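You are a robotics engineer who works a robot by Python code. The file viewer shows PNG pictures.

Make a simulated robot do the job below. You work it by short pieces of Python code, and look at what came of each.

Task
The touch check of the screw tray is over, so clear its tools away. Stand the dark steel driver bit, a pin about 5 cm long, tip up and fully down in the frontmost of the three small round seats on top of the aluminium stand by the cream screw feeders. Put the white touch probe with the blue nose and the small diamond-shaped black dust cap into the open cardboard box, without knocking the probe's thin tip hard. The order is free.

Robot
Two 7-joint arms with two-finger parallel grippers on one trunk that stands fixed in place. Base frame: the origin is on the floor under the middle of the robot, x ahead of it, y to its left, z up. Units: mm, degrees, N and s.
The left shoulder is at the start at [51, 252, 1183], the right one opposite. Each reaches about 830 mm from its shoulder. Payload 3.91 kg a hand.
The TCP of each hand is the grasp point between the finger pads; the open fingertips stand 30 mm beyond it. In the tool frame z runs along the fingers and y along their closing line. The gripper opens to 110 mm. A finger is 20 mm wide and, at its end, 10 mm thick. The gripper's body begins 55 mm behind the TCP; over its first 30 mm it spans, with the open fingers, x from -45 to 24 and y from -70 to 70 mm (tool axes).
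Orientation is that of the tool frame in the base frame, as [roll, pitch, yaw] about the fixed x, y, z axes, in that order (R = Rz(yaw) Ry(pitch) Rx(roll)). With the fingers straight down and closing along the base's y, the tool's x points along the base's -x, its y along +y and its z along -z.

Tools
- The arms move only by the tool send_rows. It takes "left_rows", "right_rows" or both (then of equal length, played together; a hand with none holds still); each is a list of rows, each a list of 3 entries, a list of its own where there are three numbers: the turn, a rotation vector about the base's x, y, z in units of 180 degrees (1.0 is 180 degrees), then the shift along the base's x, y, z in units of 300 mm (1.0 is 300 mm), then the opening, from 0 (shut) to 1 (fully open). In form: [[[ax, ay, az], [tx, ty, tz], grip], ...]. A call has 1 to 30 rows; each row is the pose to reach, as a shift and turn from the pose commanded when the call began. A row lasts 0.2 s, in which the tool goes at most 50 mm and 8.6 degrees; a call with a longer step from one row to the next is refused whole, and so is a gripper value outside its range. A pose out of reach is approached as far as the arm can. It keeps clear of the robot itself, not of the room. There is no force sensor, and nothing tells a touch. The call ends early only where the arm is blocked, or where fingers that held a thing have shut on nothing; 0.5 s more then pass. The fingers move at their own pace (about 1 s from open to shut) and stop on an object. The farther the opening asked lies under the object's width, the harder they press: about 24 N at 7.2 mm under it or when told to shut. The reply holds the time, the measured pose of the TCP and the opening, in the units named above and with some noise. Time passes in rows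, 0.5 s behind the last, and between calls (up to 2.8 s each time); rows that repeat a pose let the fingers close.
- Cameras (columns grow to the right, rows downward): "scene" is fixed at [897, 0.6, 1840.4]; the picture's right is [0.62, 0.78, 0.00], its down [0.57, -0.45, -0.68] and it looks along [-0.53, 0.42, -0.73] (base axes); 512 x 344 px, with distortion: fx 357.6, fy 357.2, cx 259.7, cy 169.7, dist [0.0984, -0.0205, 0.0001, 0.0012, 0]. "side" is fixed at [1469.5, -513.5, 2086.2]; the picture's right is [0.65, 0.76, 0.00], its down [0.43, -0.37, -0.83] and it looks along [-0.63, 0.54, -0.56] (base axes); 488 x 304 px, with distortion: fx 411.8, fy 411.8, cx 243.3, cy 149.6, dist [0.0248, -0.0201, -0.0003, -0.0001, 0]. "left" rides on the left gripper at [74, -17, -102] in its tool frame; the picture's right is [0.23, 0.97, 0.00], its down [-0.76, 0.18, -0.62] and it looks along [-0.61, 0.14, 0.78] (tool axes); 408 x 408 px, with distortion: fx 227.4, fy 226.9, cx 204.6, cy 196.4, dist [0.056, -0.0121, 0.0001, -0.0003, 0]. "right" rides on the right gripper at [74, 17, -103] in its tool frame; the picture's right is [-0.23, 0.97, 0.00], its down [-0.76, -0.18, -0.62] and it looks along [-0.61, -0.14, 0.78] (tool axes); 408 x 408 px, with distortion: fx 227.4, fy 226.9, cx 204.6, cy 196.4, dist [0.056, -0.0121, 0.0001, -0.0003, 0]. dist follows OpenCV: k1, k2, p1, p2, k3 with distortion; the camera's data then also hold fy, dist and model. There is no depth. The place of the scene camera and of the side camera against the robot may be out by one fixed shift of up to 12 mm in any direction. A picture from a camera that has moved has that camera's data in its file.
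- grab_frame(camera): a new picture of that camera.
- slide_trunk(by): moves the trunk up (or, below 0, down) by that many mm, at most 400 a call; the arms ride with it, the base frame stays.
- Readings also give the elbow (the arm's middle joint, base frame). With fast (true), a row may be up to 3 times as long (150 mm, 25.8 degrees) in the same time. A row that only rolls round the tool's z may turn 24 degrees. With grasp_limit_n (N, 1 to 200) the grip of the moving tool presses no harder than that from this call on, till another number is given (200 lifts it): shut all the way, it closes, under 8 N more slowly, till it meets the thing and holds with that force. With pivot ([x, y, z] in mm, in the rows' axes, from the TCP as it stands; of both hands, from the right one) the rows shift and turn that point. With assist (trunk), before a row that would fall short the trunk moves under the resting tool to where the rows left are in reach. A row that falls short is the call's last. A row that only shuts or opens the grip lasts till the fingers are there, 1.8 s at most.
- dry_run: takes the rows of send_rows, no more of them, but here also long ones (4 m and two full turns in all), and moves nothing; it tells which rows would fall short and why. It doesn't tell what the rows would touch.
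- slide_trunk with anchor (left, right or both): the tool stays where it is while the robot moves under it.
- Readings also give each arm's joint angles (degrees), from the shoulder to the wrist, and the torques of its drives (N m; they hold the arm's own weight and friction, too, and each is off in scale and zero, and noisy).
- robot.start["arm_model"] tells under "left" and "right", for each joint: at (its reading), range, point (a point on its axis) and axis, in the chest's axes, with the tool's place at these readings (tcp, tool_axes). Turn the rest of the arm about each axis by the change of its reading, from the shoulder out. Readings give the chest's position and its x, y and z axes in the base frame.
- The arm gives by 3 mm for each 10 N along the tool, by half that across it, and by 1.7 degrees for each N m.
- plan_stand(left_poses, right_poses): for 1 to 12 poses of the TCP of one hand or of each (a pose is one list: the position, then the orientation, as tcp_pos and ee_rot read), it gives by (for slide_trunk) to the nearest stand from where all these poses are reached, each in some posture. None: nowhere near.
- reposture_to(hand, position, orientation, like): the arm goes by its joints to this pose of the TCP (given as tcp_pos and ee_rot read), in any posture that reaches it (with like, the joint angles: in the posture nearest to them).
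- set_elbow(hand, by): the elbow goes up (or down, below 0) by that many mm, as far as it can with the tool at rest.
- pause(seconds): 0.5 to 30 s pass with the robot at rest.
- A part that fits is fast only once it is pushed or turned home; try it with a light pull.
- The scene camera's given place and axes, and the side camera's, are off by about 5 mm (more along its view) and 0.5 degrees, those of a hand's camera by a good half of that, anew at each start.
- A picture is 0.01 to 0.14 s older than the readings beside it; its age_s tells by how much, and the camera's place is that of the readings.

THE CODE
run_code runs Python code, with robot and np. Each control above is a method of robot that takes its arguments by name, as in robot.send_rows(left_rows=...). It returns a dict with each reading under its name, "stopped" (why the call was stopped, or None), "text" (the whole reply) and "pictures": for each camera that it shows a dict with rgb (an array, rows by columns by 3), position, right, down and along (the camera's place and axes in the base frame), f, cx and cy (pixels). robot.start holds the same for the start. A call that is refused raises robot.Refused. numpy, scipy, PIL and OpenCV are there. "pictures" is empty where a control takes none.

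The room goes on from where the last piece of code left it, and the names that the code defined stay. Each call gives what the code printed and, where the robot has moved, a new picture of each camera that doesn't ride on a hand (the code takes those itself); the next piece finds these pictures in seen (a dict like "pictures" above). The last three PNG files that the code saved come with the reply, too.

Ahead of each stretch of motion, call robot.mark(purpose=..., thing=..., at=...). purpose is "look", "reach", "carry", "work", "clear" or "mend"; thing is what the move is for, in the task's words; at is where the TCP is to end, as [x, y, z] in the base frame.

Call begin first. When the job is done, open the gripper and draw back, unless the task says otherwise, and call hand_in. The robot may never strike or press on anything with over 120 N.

Request:
begin()

```text
The code runs in /workdir/runs/start0.
time: 0.0
left_tcp_pos: [209.8, 299.1, 1379.6]
left_ee_rot: [180.0, -0.1, 180.0]
left_width: 110.1
left_joint angles: [36.9, 132.7, 39.9, 109.1, -24.4, 113.8, -134.6]
left_joint torques: [2.41, 7.32, 2.61, -4.89, 0.02, 0.02, 0.04]
left_elbow: [9.9, 484.2, 1421.3]
right_tcp_pos: [297.3, 22.8, 1330.9]
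right_ee_rot: [-179.8, 0.1, -179.8]
right_width: 109.9
right_joint angles: [144.5, 3.8, -63.4, 88.6, -54.4, 115.2, -79.4]
right_joint torques: [15.82, 3.2, 4.64, -5.1, 0.03, -0.09, 0.03]
right_elbow: [323.4, -246.1, 1377.0]
trunk travel left (down, up): [-442.0, 72.0]
chest position: [32.7, 0.5, 1191.2]
chest axes: [[0.9285, 0.0004, -0.3713], [-0.0004, 1.0, 0.0], [0.3713, 0.0001, 0.9285]]
at 0 s; pictures: scene, side
```

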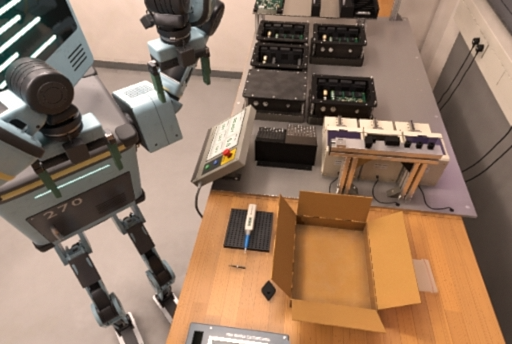

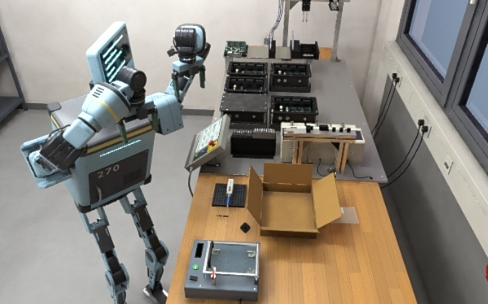

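```python
import numpy as np, cv2
from PIL import Image
print(robot.start.keys())
for k,v in robot.start.items():
    if k not in('pictures','text'): print(k,v)
for c,p in robot.start['pictures'].items():
    print(c,{k:v for k,v in p.items() if k!='rgb'})
def save(p,name,box=None,s=3):
    im=p['rgb'] if isinstance(p,dict) else p
    im=np.asarray(im).astype(np.uint8)
    if box: im=im[box[1]:box[3],box[0]:box[2]]
    Image.fromarray(im).resize((im.shape[1]*s,im.shape[0]*s),Image.LANCZOS).save(name)
P0=robot.start['pictures']
save(P0['scene'],'a.png',(170,90,490,344),4)
save(P0['side'],'b.png',(170,100,400,304),5)
print([m for m in dir(robot) if not m.startswith('_')])
```

```text
dict_keys(['stopped', 'text', 'time', 'left_tcp_pos', 'left_ee_rot', 'left_width', 'left_joint angles', 'left_joint torques', 'left_elbow', 'right_tcp_pos', 'right_ee_rot', 'right_width', 'right_joint angles', 'right_joint torques', 'right_elbow', 'trunk travel left (down, up)', 'chest position', 'chest axes', 'pictures', 'arm_model'])
stopped None
time 0.0
left_tcp_pos [209.8, 299.1, 1379.6]
left_ee_rot [180.0, -0.1, 180.0]
left_width 110.1
left_joint angles [36.9, 132.7, 39.9, 109.1, -24.4, 113.8, -134.6]
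left_joint torques [2.41, 7.32, 2.61, -4.89, 0.02, 0.02, 0.04]
left_elbow [9.9, 484.2, 1421.3]
right_tcp_pos [297.3, 22.8, 1330.9]
right_ee_rot [-179.8, 0.1, -179.8]
right_width 109.9
right_joint angles [144.5, 3.8, -63.4, 88.6, -54.4, 115.2, -79.4]
right_joint torques [15.82, 3.2, 4.64, -5.1, 0.03, -0.09, 0.03]
right_elbow [323.4, -246.1, 1377.0]
trunk travel left (down, up) [-442.0, 72.0]
chest position [32.7, 0.5, 1191.2]
chest axes [[0.9285, 0.0004, -0.3713], [-0.0004, 1.0, 0.0], [0.3713, 0.0001, 0.9285]]
arm_model {'left': {'at': [36.85, 132.67, 39.87, 109.12, -24.43, 113.83, -134.57], 'range': [[-66.0, 170.0], [-23.0, 147.0], [-147.0, 147.0], [2.0, 144.0], [-164.0, 164.0], [-115.0, 115.0], [-172.0, 172.0]], 'point': [[20.0, 182.0, 0.0], [20.0, 252.0, 0.0], [-20.6, 325.4, 54.1], [-105.3, 483.7, 205.6], [-69.7, 436.2, 289.5], [23.5, 300.1, 417.7], [43.9, 300.1, 366.7]], 'axis': [[0.0, -1.0, 0.0], [0.8002, 0.0, 0.5998], [0.4065, -0.7353, -0.5424], [0.8514, 0.5202, -0.0671], [-0.4463, 0.6514, -0.6136], [0.6612, 0.7021, 0.2643], [-0.3712, 0.0001, 0.9285]], 'slides': [False, False, False, False, False, False, False], 'tcp': [94.0, 300.1, 241.3], 'tool_axes': [[-0.9285, -0.0004, -0.3712], [-0.0004, 1.0, -0.0002], [0.3712, -0.0001, -0.9285]]}, 'right': {'at': [144.54, 3.8, -63.42, 88.57, -54.41, 115.16, -79.39], 'range': [[-66.0, 170.0], [-23.0, 147.0], [-147.0, 147.0], [2.0, 144.0], [-164.0, 164.0], [-115.0, 115.0], [-172.0, 172.0]], 'point': [[20.0, -182.0, 0.0], [20.0, -252.0, 0.0], [77.8, -258.6, 81.1], [202.7, -247.3, 279.7], [189.3, -162.4, 336.1], [123.4, 23.6, 404.6], [144.0, 23.4, 353.6]], 'axis': [[0.0, -1.0, 0.0], [0.8145, 0.0, -0.5801], [0.5788, -0.0662, 0.8127], [-0.7456, -0.4464, 0.4947], [-0.3156, 0.8904, 0.3279], [-0.9112, -0.1879, -0.3665], [0.3738, -0.0034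, -0.9275]], 'slides': [False, False, False, False, False, False, False], 'tcp': [194.4, 23.0, 228.4], 'tool_axes': [[-0.9275, -0.0039, -0.3738], [-0.0024, 1.0, -0.0046], [0.3738, -0.0034, -0.9275]]}}
scene {'position': array([8.9700e+02, 6.0000e-01, 1.8404e+03]), 'right': array([0.6204, 0.7843, 0.    ]), 'down': array([ 0.5746, -0.4545, -0.6807]), 'along': array([-0.5338,  0.4223, -0.7326]), 'f': 357.6, 'cx': 259.7, 'cy': 169.7, 'fy': 357.2, 'dist': array([ 0.0984, -0.0205,  0.0001,  0.0012,  0.    ]), 'model': 'radial', 'age_s': 0.086}
right {'position': array([ 223.5,   40.8, 1432.4]), 'right': array([ 0.2235,  0.9747, -0.003 ]), 'down': array([ 0.7603, -0.1724,  0.6263]), 'along': array([ 0.6099, -0.1422, -0.7796]), 'f': 227.4, 'cx': 204.6, 'cy': 196.4, 'fy': 226.9, 'dist': array([ 0.056 , -0.0121,  0.0001, -0.0003,  0.    ]), 'model': 'radial', 'age_s': 0.049}
left {'position': array([ 135.8,  282.4, 1482.8]), 'right': array([-0.2284,  0.9736, -0.0017]), 'down': array([0.7604, 0.1795, 0.6242]), 'along': array([ 0.608 ,  0.1413, -0.7813]), 'f': 227.4, 'cx': 204.6, 'cy': 196.4, 'fy': 226.9, 'dist': array([ 0.056 , -0.0121,  0.0001, -0.0003,  0.    ]), 'model': 'radial', 'age_s': 0.046}
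side {'position': array([1469.5, -513.5, 2086.2]), 'right': array([0.6521, 0.7581, 0.    ]), 'down': array([ 0.4283, -0.3684, -0.8252]), 'along': array([-0.6256,  0.5381, -0.5649]), 'f': 411.8, 'cx': 243.3, 'cy': 149.6, 'fy': 411.8, 'dist': array([ 0.0248, -0.0201, -0.0003, -0.0001,  0.    ]), 'model': 'radial', 'age_s': 0.111}
['Refused', 'start']
at 0 s; pictures: a.png, b.png
```

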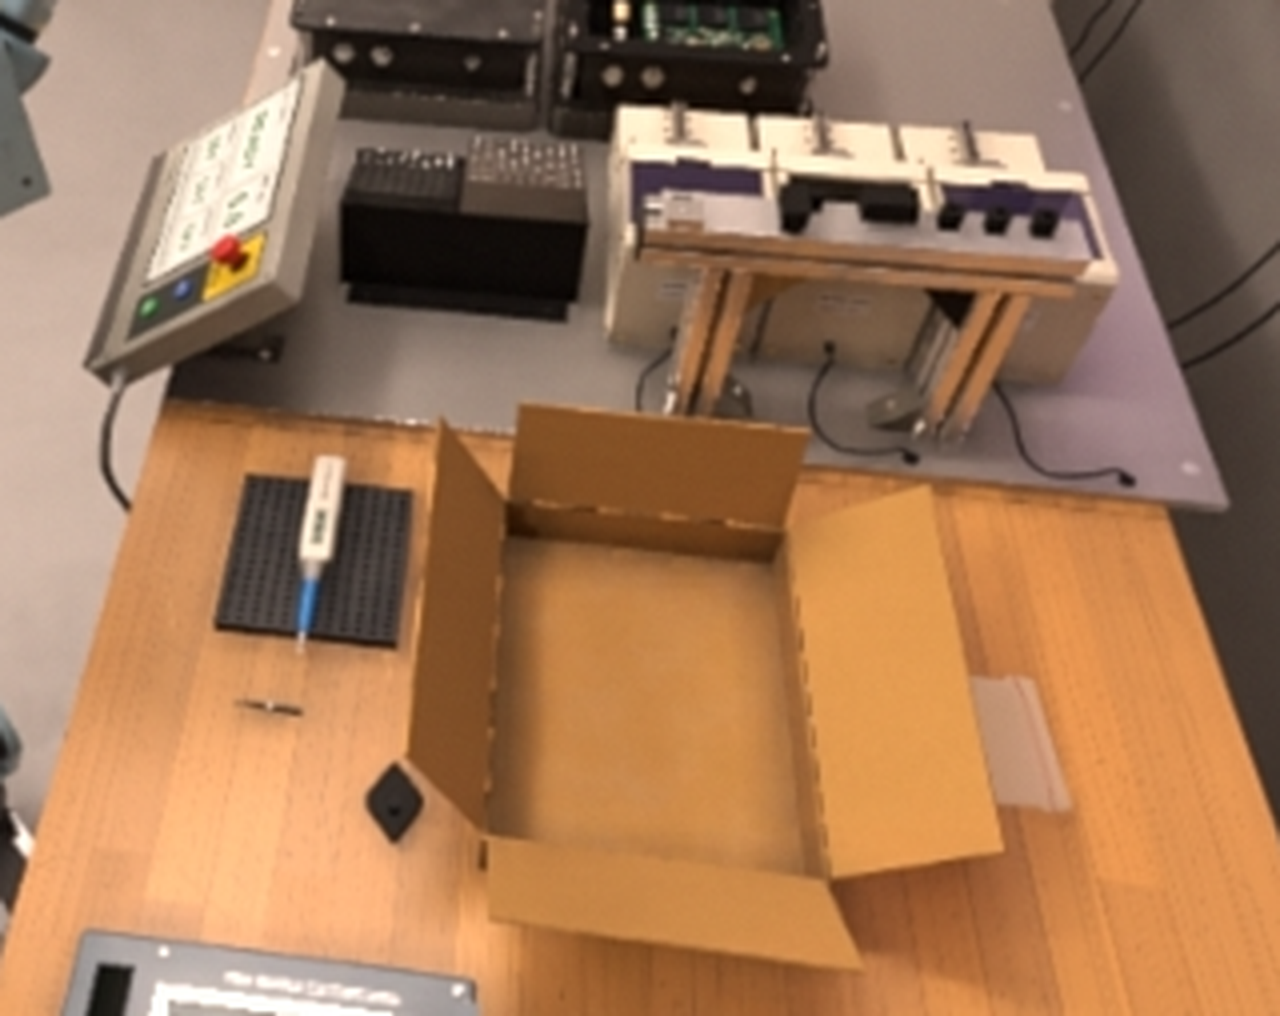

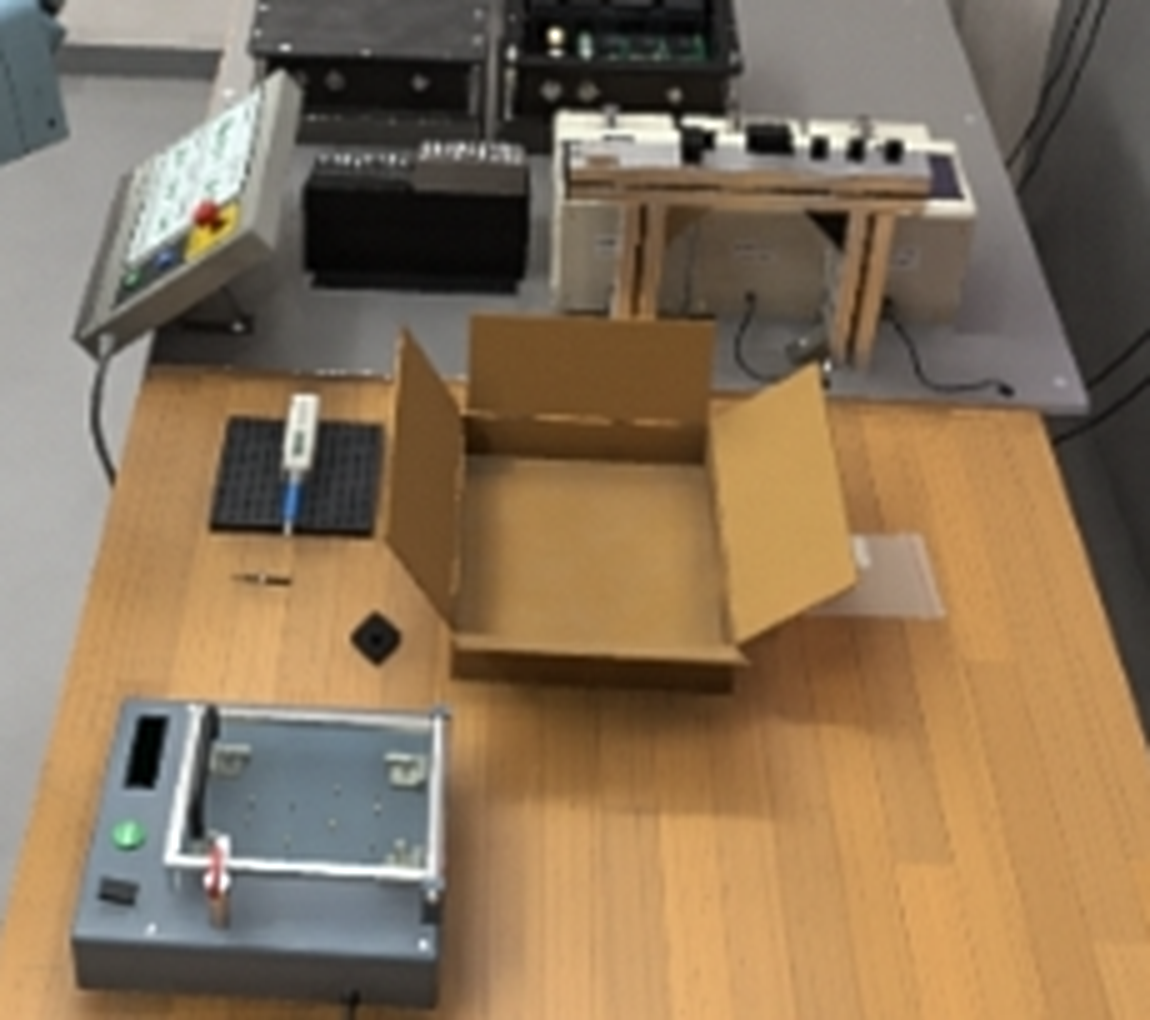

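```python
def ray(p,u,v):
    K=np.array([[p['f'],0,p['cx']],[0,p.get('fy',p['f']),p['cy']],[0,0,1]])
    x,y=cv2.undistortPoints(np.array([[[u,v]]],float),K,np.array(p['dist'],float))[0,0]
    d=x*np.array(p['right'])+y*np.array(p['down'])+np.array(p['along'])
    return np.array(p['position'],float),d/np.linalg.norm(d)
def proj(p,X):
    X=np.atleast_2d(np.array(X,float))-p['position']
    C=np.stack([X@p['right'],X@p['down'],X@p['along']],1)
    K=np.array([[p['f'],0,p['cx']],[0,p.get('fy',p['f']),p['cy']],[0,0,1]])
    return cv2.projectPoints(C,np.zeros(3),np.zeros(3),K,np.array(p['dist'],float))[0][:,0].squeeze()
def tri(*obs):
    A=np.zeros((3,3));b=np.zeros(3);R=[]
    for p,u,v in obs:
        o,d=ray(p,u,v);M=np.eye(3)-np.outer(d,d);A+=M;b+=M@o;R.append((o,M))
    X=np.linalg.solve(A,b)
    return X.round(1),[round(float(np.linalg.norm(M@(X-o))),1) for o,M in R]
def onz(p,u,v,z):
    o,d=ray(p,u,v);return (o+d*(z-o[2])/d[2]).round(1)
A=lambda x,y:(P0['scene'],170+(x+.5)/4-.5,90+(y+.5)/4-.5)
B=lambda x,y:(P0['side'],170+(x+.5)/5-.5,100+(y+.5)/5-.5)
pts={'bit tip':((236,703),(232,577)),'bit butt':((302,712),(292,581)),'cap':((394,803),(376,637)),'probe back':((331,459),(306,397)),'probe body front':((316,560),(297,467)),'probe nose end':((303,632),(290,520)),
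'mat FL':((216,627),(210,528)),'mat FR':((396,641),(374,532)),'mat BL':((246,476),(229,417)),'mat BR':((413,491),(383,424)),
'seat1':((951,212),(820,142)),'seat2':((997,215),(856,144)),'seat3':((1044,218),(893,146)),
'flapL1':((442,419),(404,327)),'flapL2':((407,757),(387,540)),'boxrim NL':((487,838),(453,635)),'boxrim NR':((828,880),(733,648)),'boxrim FL':((507,502),(467,415)),'boxrim FR':((786,530),(709,424)),
'flapF1':((520,405),(472,316)),'flapF2':((809,429),(715,322)),'flapR1':((930,486),(820,362)),'flapR2':((1001,850),(856,584)),'flapN2':((862,969),(750,663)),
'floorFL':((507,538),(467,456)),'table corner':((163,403),(146,375)),'table corner2':((1165,508),(1040,412)),'stop':((227,249),(207,213)),'pendant top':((325,60),(282,70)),'stand L':((642,232),(571,172)),'stand R':((1090,262),(928,180))}
for k,(a,b) in pts.items(): print(k,*tri(A(*a),B(*b)))
save(P0['left'],'l.png',None,2);save(P0['right'],'r.png',None,3)
```

```text
bit tip [429.5 241.5 872.8] [9.7, 9.7]
bit butt [467.9 274.6 876. ] [8.8, 8.8]
cap [563.8 283.9 878.3] [7.8, 7.8]
probe back [318.2 415.  910.3] [10.3, 10.3]
probe body front [386.8 348.2 908. ] [10.0, 10.0]
probe nose end [425.2 307.8 895.9] [9.0, 9.0]
mat FL [365.6 266.6 869.1] [10.0, 10.0]
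mat FR [468.  364.4 879. ] [7.8, 7.8]
mat BL [272.9 360.4 886.7] [10.7, 10.7]
mat BR [377.5 454.8 895.3] [8.8, 8.8]
seat1 [ 573.2  771.1 1160.9] [0.9, 0.9]
seat2 [ 592.8  795.6 1158.1] [0.8, 0.8]
seat3 [ 612.6  821.4 1154.7] [0.5, 0.5]
flapL1 [ 415.5  445.4 1031.5] [9.1, 9.1]
flapL2 [ 593.4  268.  1014.1] [7.0, 7.0]
boxrim NL [634.2 303.  922.2] [8.0, 8.0]
boxrim NR [787.6 453.5 928.1] [5.6, 5.6]
boxrim FL [455.2 483.8 939. ] [7.7, 7.7]
boxrim FR [608.2 624.2 950. ] [4.9, 4.9]
flapF1 [ 444.4  496.4 1035.7] [7.9, 7.9]
flapF2 [ 594.2  633.6 1048.1] [4.8, 4.8]
flapR1 [ 669.3  680.8 1024.1] [2.1, 2.1]
flapR2 [ 846.   511.4 1001.7] [3.4, 3.4]
flapN2 [837.8 402.9 983.7] [3.4, 3.4]
floorFL [458.3 484.  893.9] [8.7, 8.7]
table corner [136.9 362.4 852.7] [11.6, 11.6]
table corner2 [757.8 903.4 906.3] [0.4, 0.4]
stop [ 164.8  426.1 1027.9] [12.3, 12.3]
pendant top [  60.   604.3 1071.3] [14.8, 14.8]
stand L [ 434.3  616.7 1129.1] [5.5, 5.5]
stand R [ 649.4  827.3 1136.2] [1.7, 1.7]
at 0 s; pictures: l.png, r.png
```

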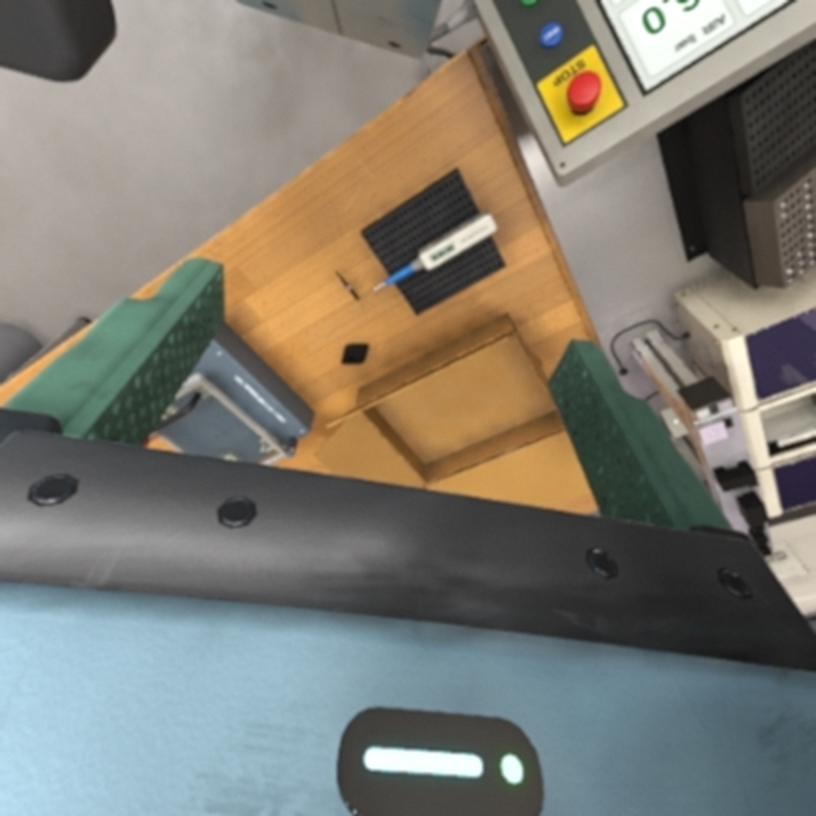

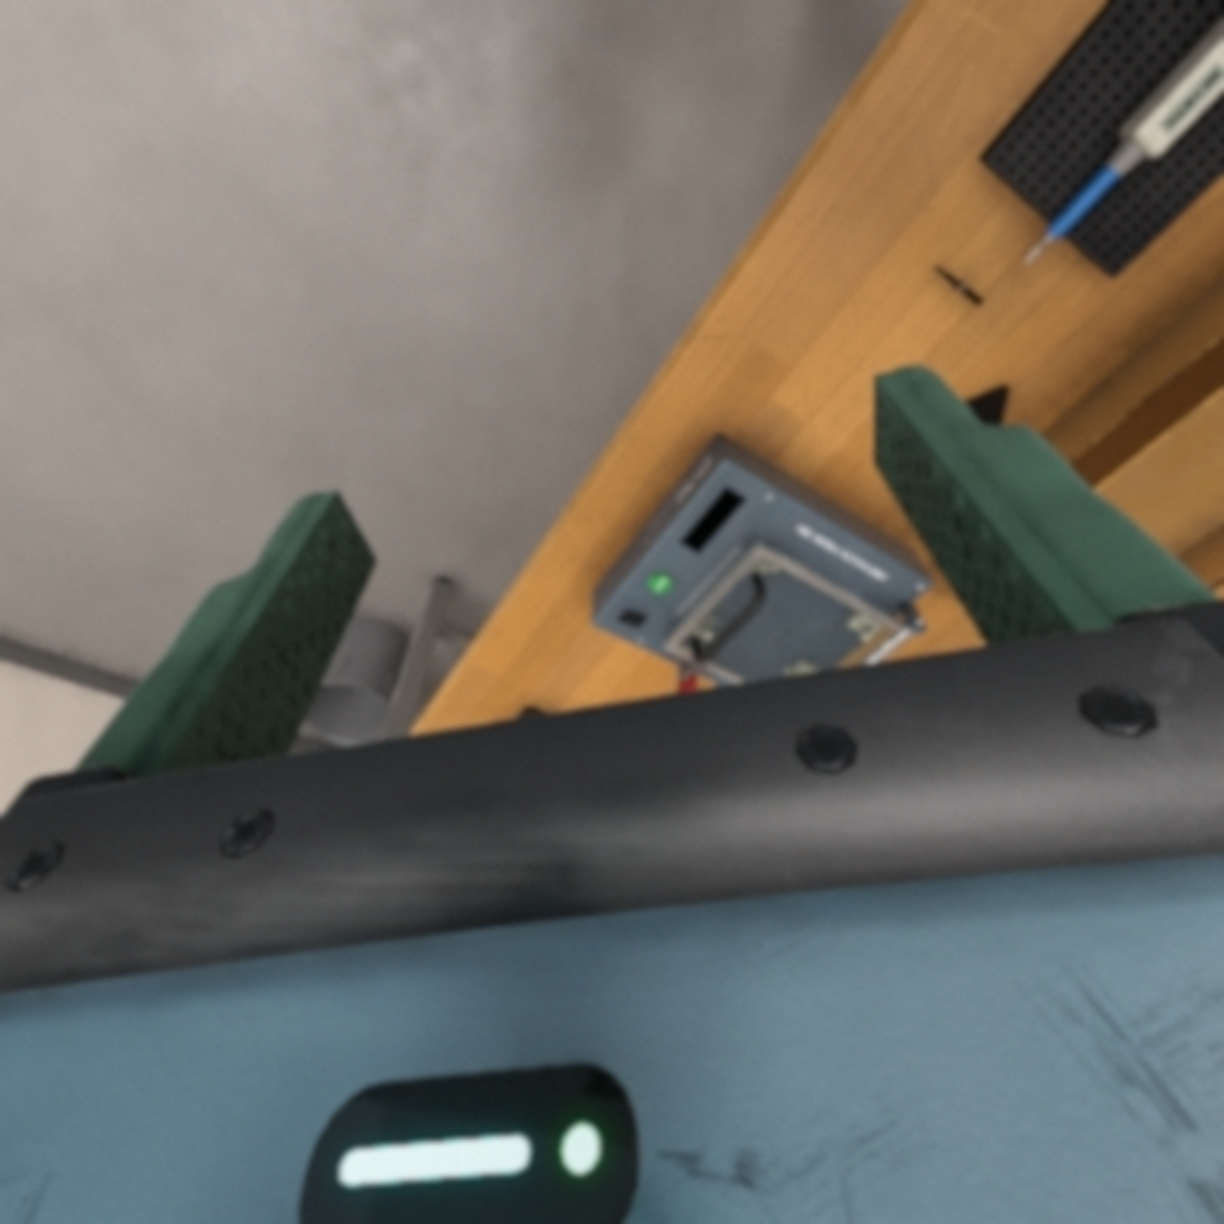

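```python
def grab(c,n=6):
    fr=[robot.grab_frame(camera=c)['pictures'][c] for _ in range(n)]
    p=dict(fr[-1]); p['rgb']=np.mean([f['rgb'].astype(float) for f in fr],0)
    for k in('position','right','down','along'): p[k]=np.mean([f[k] for f in fr],0)
    return p
G0={c:grab(c) for c in('scene','side','left','right')}
for c in G0: print(c,G0[c]['position'],G0[c]['along'])
save(G0['left'],'l.png',(140,10,300,250),6)
save(G0['left'],'l2.png',(288,100,408,300),7)
save(G0['right'],'r.png',(190,0,408,230),6)
```

```text
scene [8.9700e+02 6.0000e-01 1.8404e+03] [-0.5338  0.4223 -0.7326]
side [1469.5 -513.5 2086.2] [-0.6256  0.5381 -0.5649]
left [ 135.8  282.4 1482.8] [ 0.608   0.1413 -0.7813]
right [ 223.5   40.8 1432.4] [ 0.6099 -0.1422 -0.7796]
at 0 s; pictures: l.png, l2.png, r.png
```

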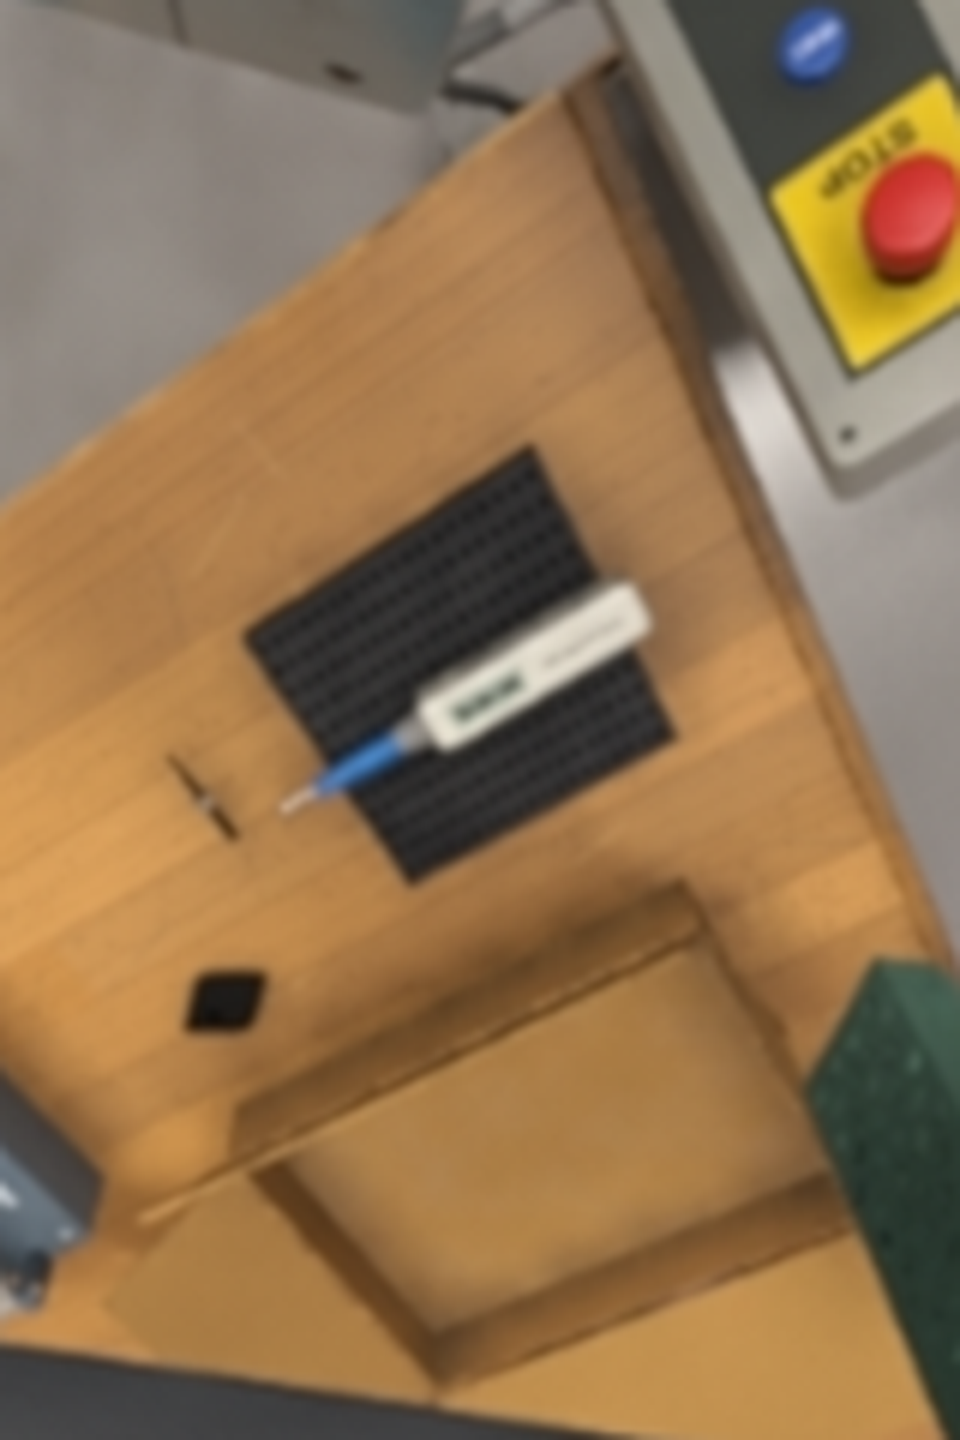

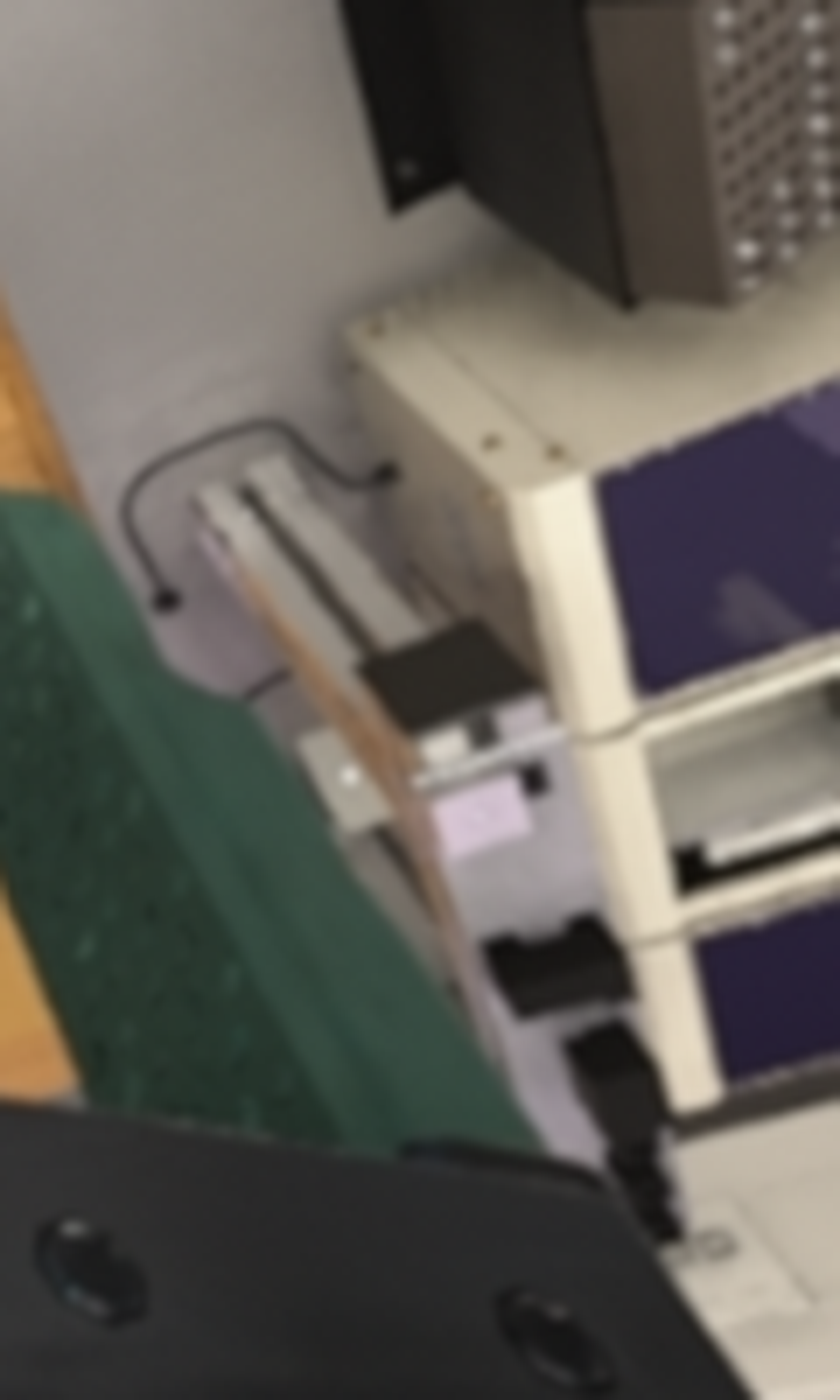

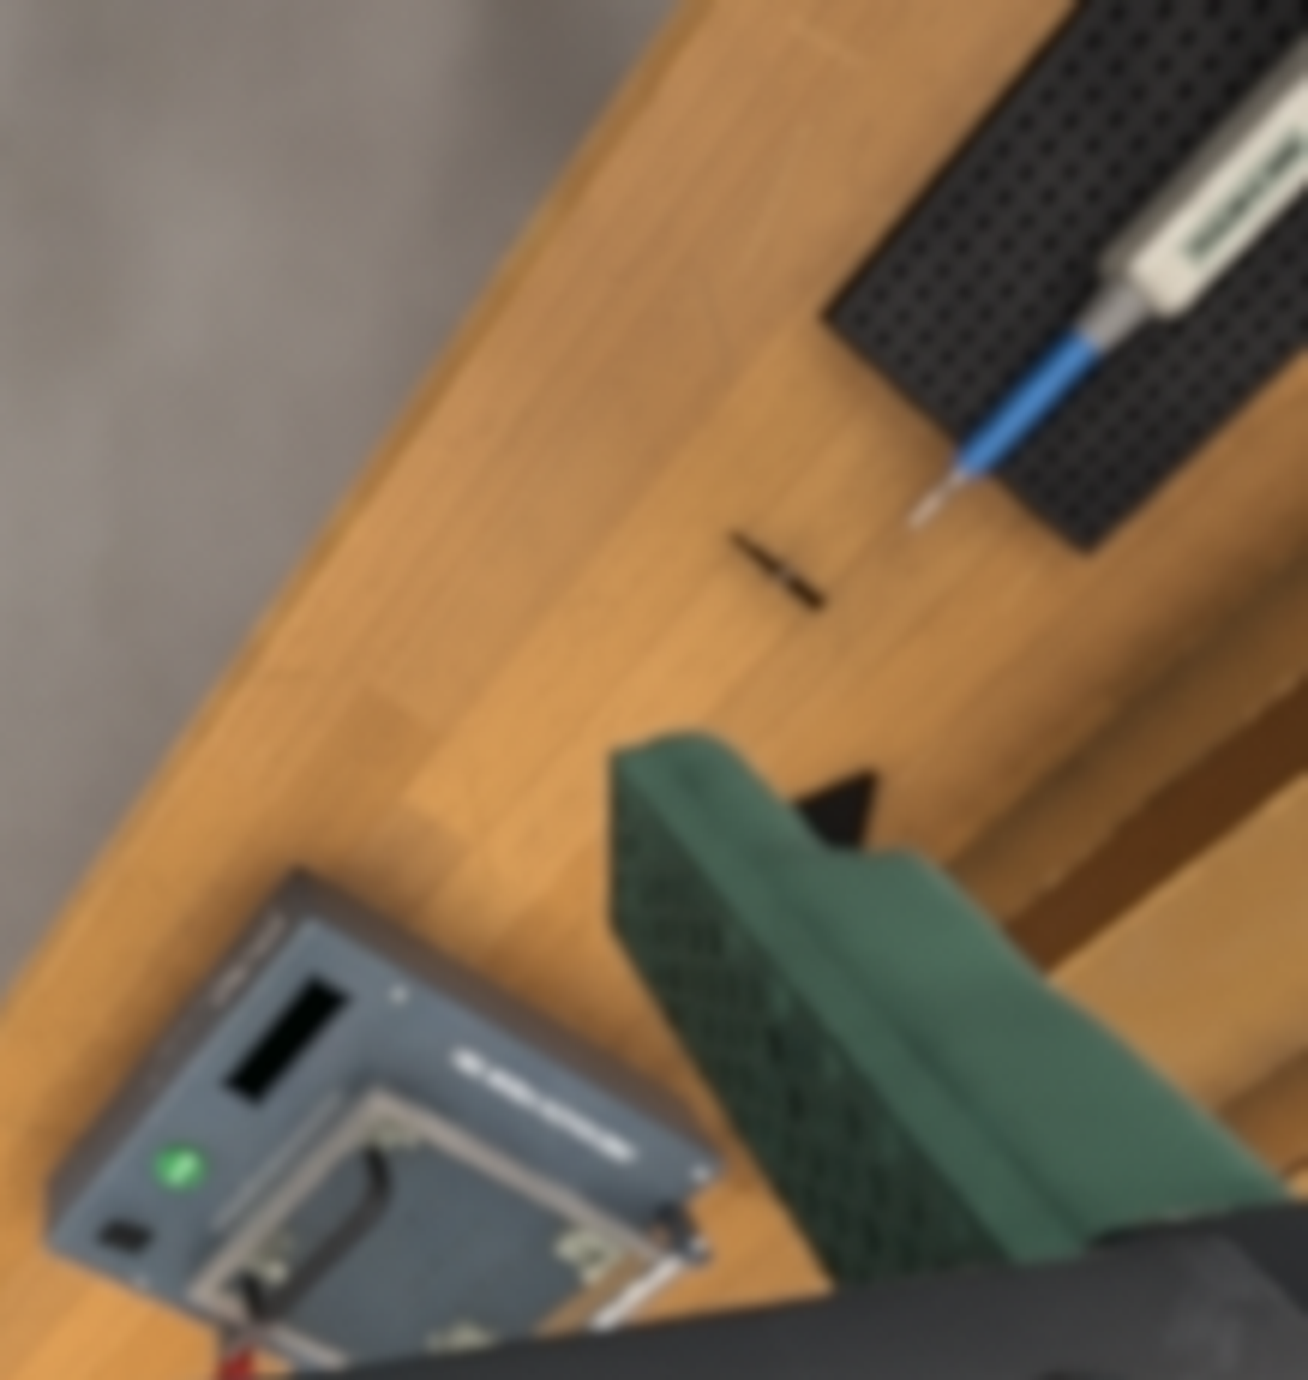

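```python
from scipy.spatial.transform import Rotation as Rot
from scipy.optimize import least_squares
L=lambda x,y:(G0['left'],140+(x+.5)/6-.5,10+(y+.5)/6-.5)
L2=lambda x,y:(G0['left'],288+(x+.5)/7-.5,100+(y+.5)/7-.5)
Rr=lambda x,y:(G0['right'],190+(x+.5)/6-.5,0+(y+.5)/6-.5)
print(tri(L(167,755),Rr(728,535)),tri(L(236,839),Rr(825,607)),tri(L(280,810),Rr(910,527)),tri(L(243,636),Rr(822,319)),tri(L(412,886),Rr(1088,555)),tri(L(316,790),Rr(963,472)))
save(G0['scene'],'a.png',(315,105,465,215),9)
save(G0['side'],'b.png',(272,110,372,190),13)
```

```text
(array([412.2, 240.2, 880.8]), [4.0, 4.0]) (array([447.7, 277.9, 879.5]), [3.8, 3.8]) (array([418.7, 295.4, 898.4]), [3.7, 3.7]) (array([350.1, 265.4, 880.8]), [4.1, 4.1]) (array([449.9, 365.9, 884.4]), [4.2, 4.2]) (array([404.2, 309.5, 899.9]), [4.0, 4.0])
at 0 s; pictures: a.png, b.png
```

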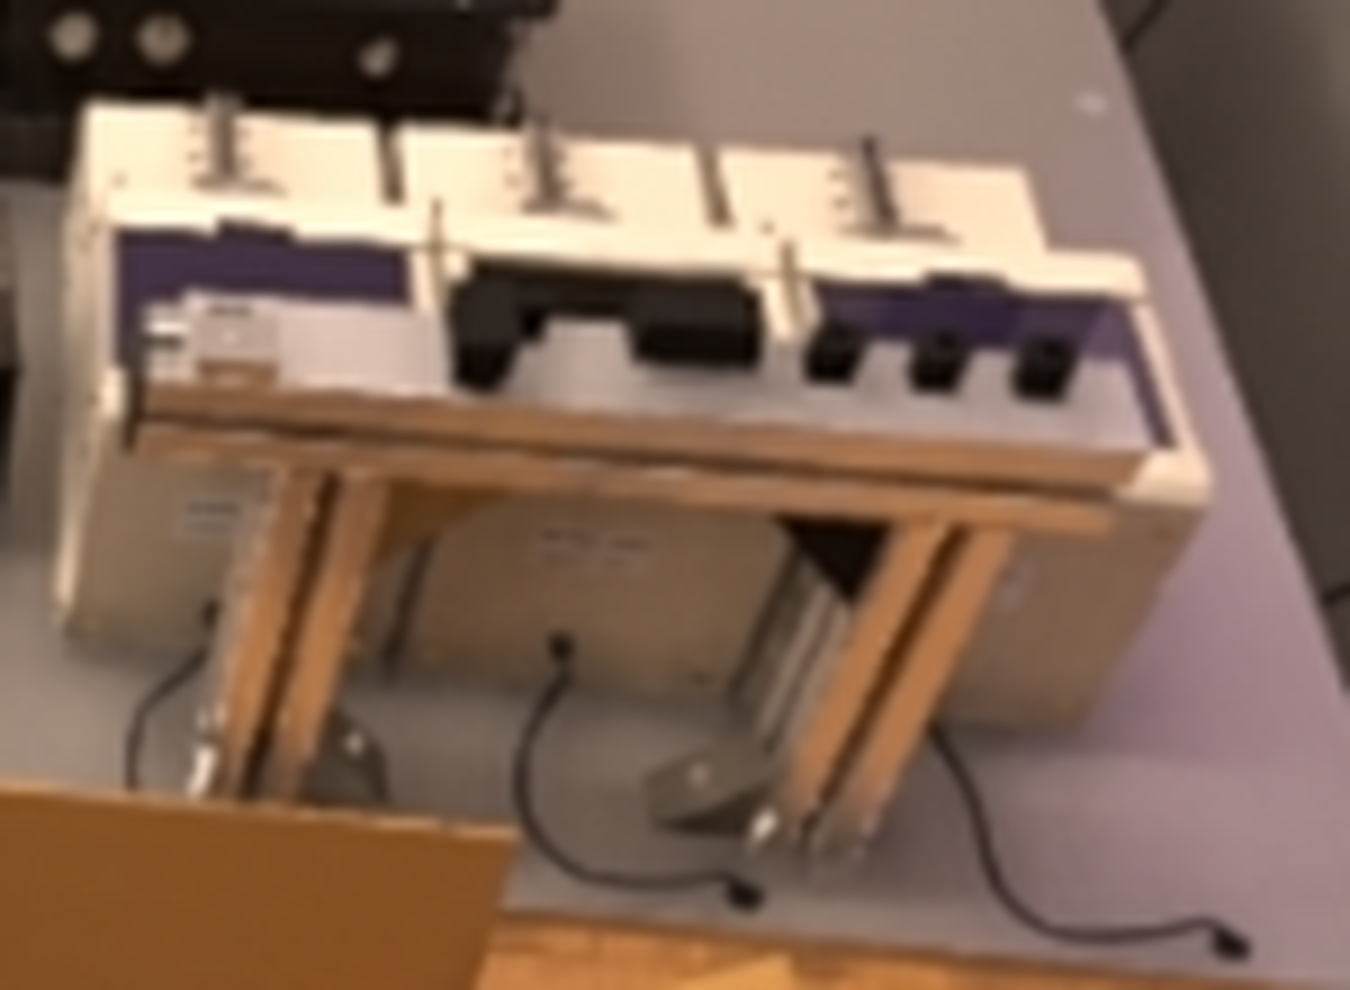

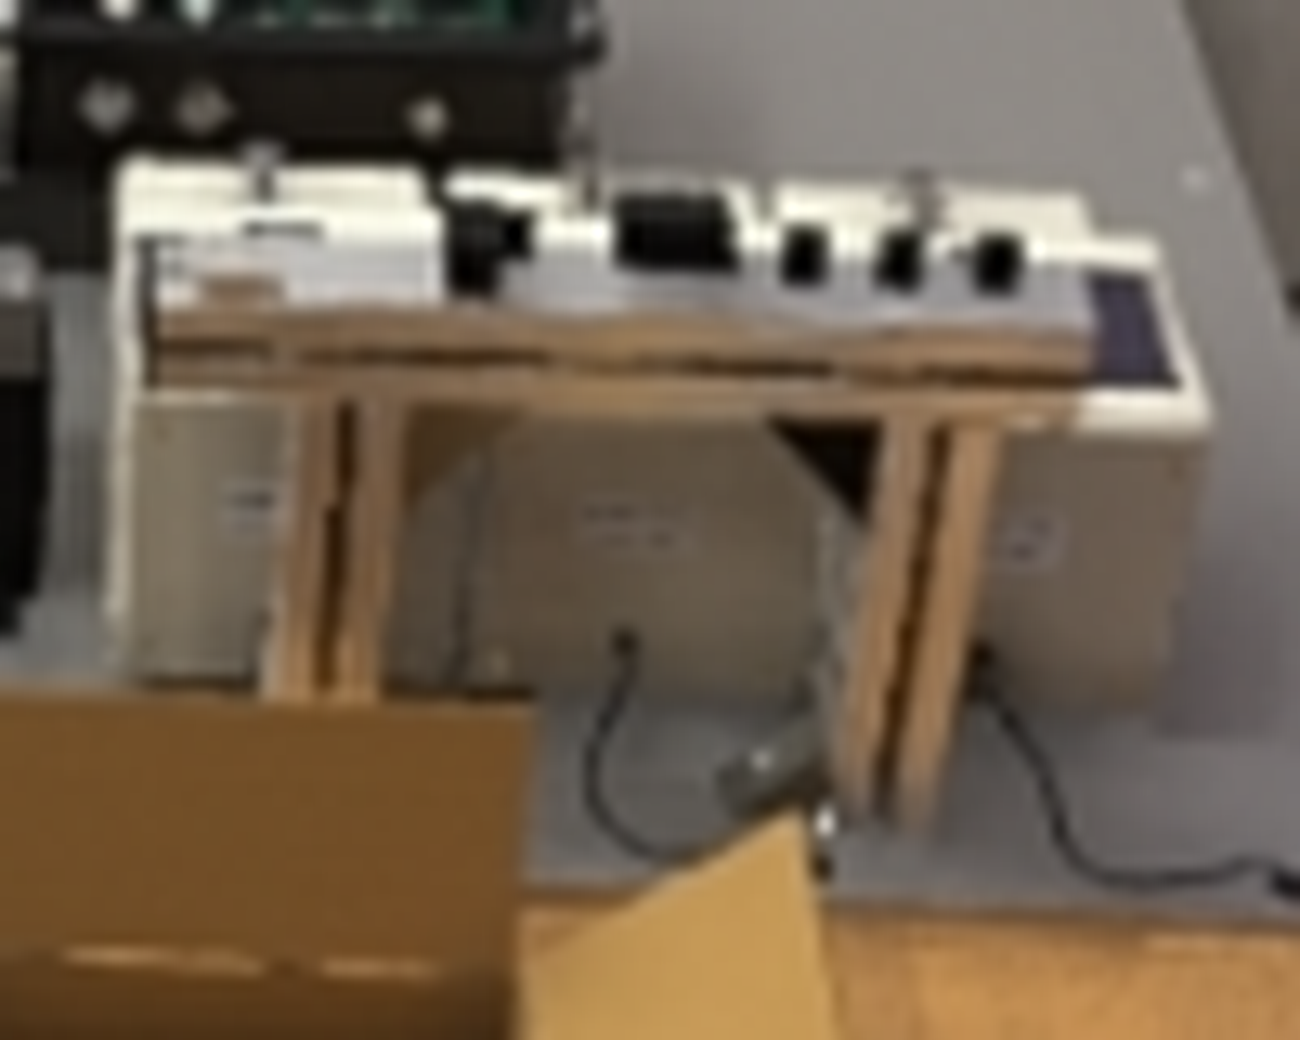

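```python
save(G0['scene'],'a.png',(180,185,330,344),8)
save(G0['side'],'b.png',(175,165,295,304),9)
save(G0['scene'],'c.png',(180,95,330,205),8)
```

```text
at 0 s; pictures: a.png, b.png, c.png
```

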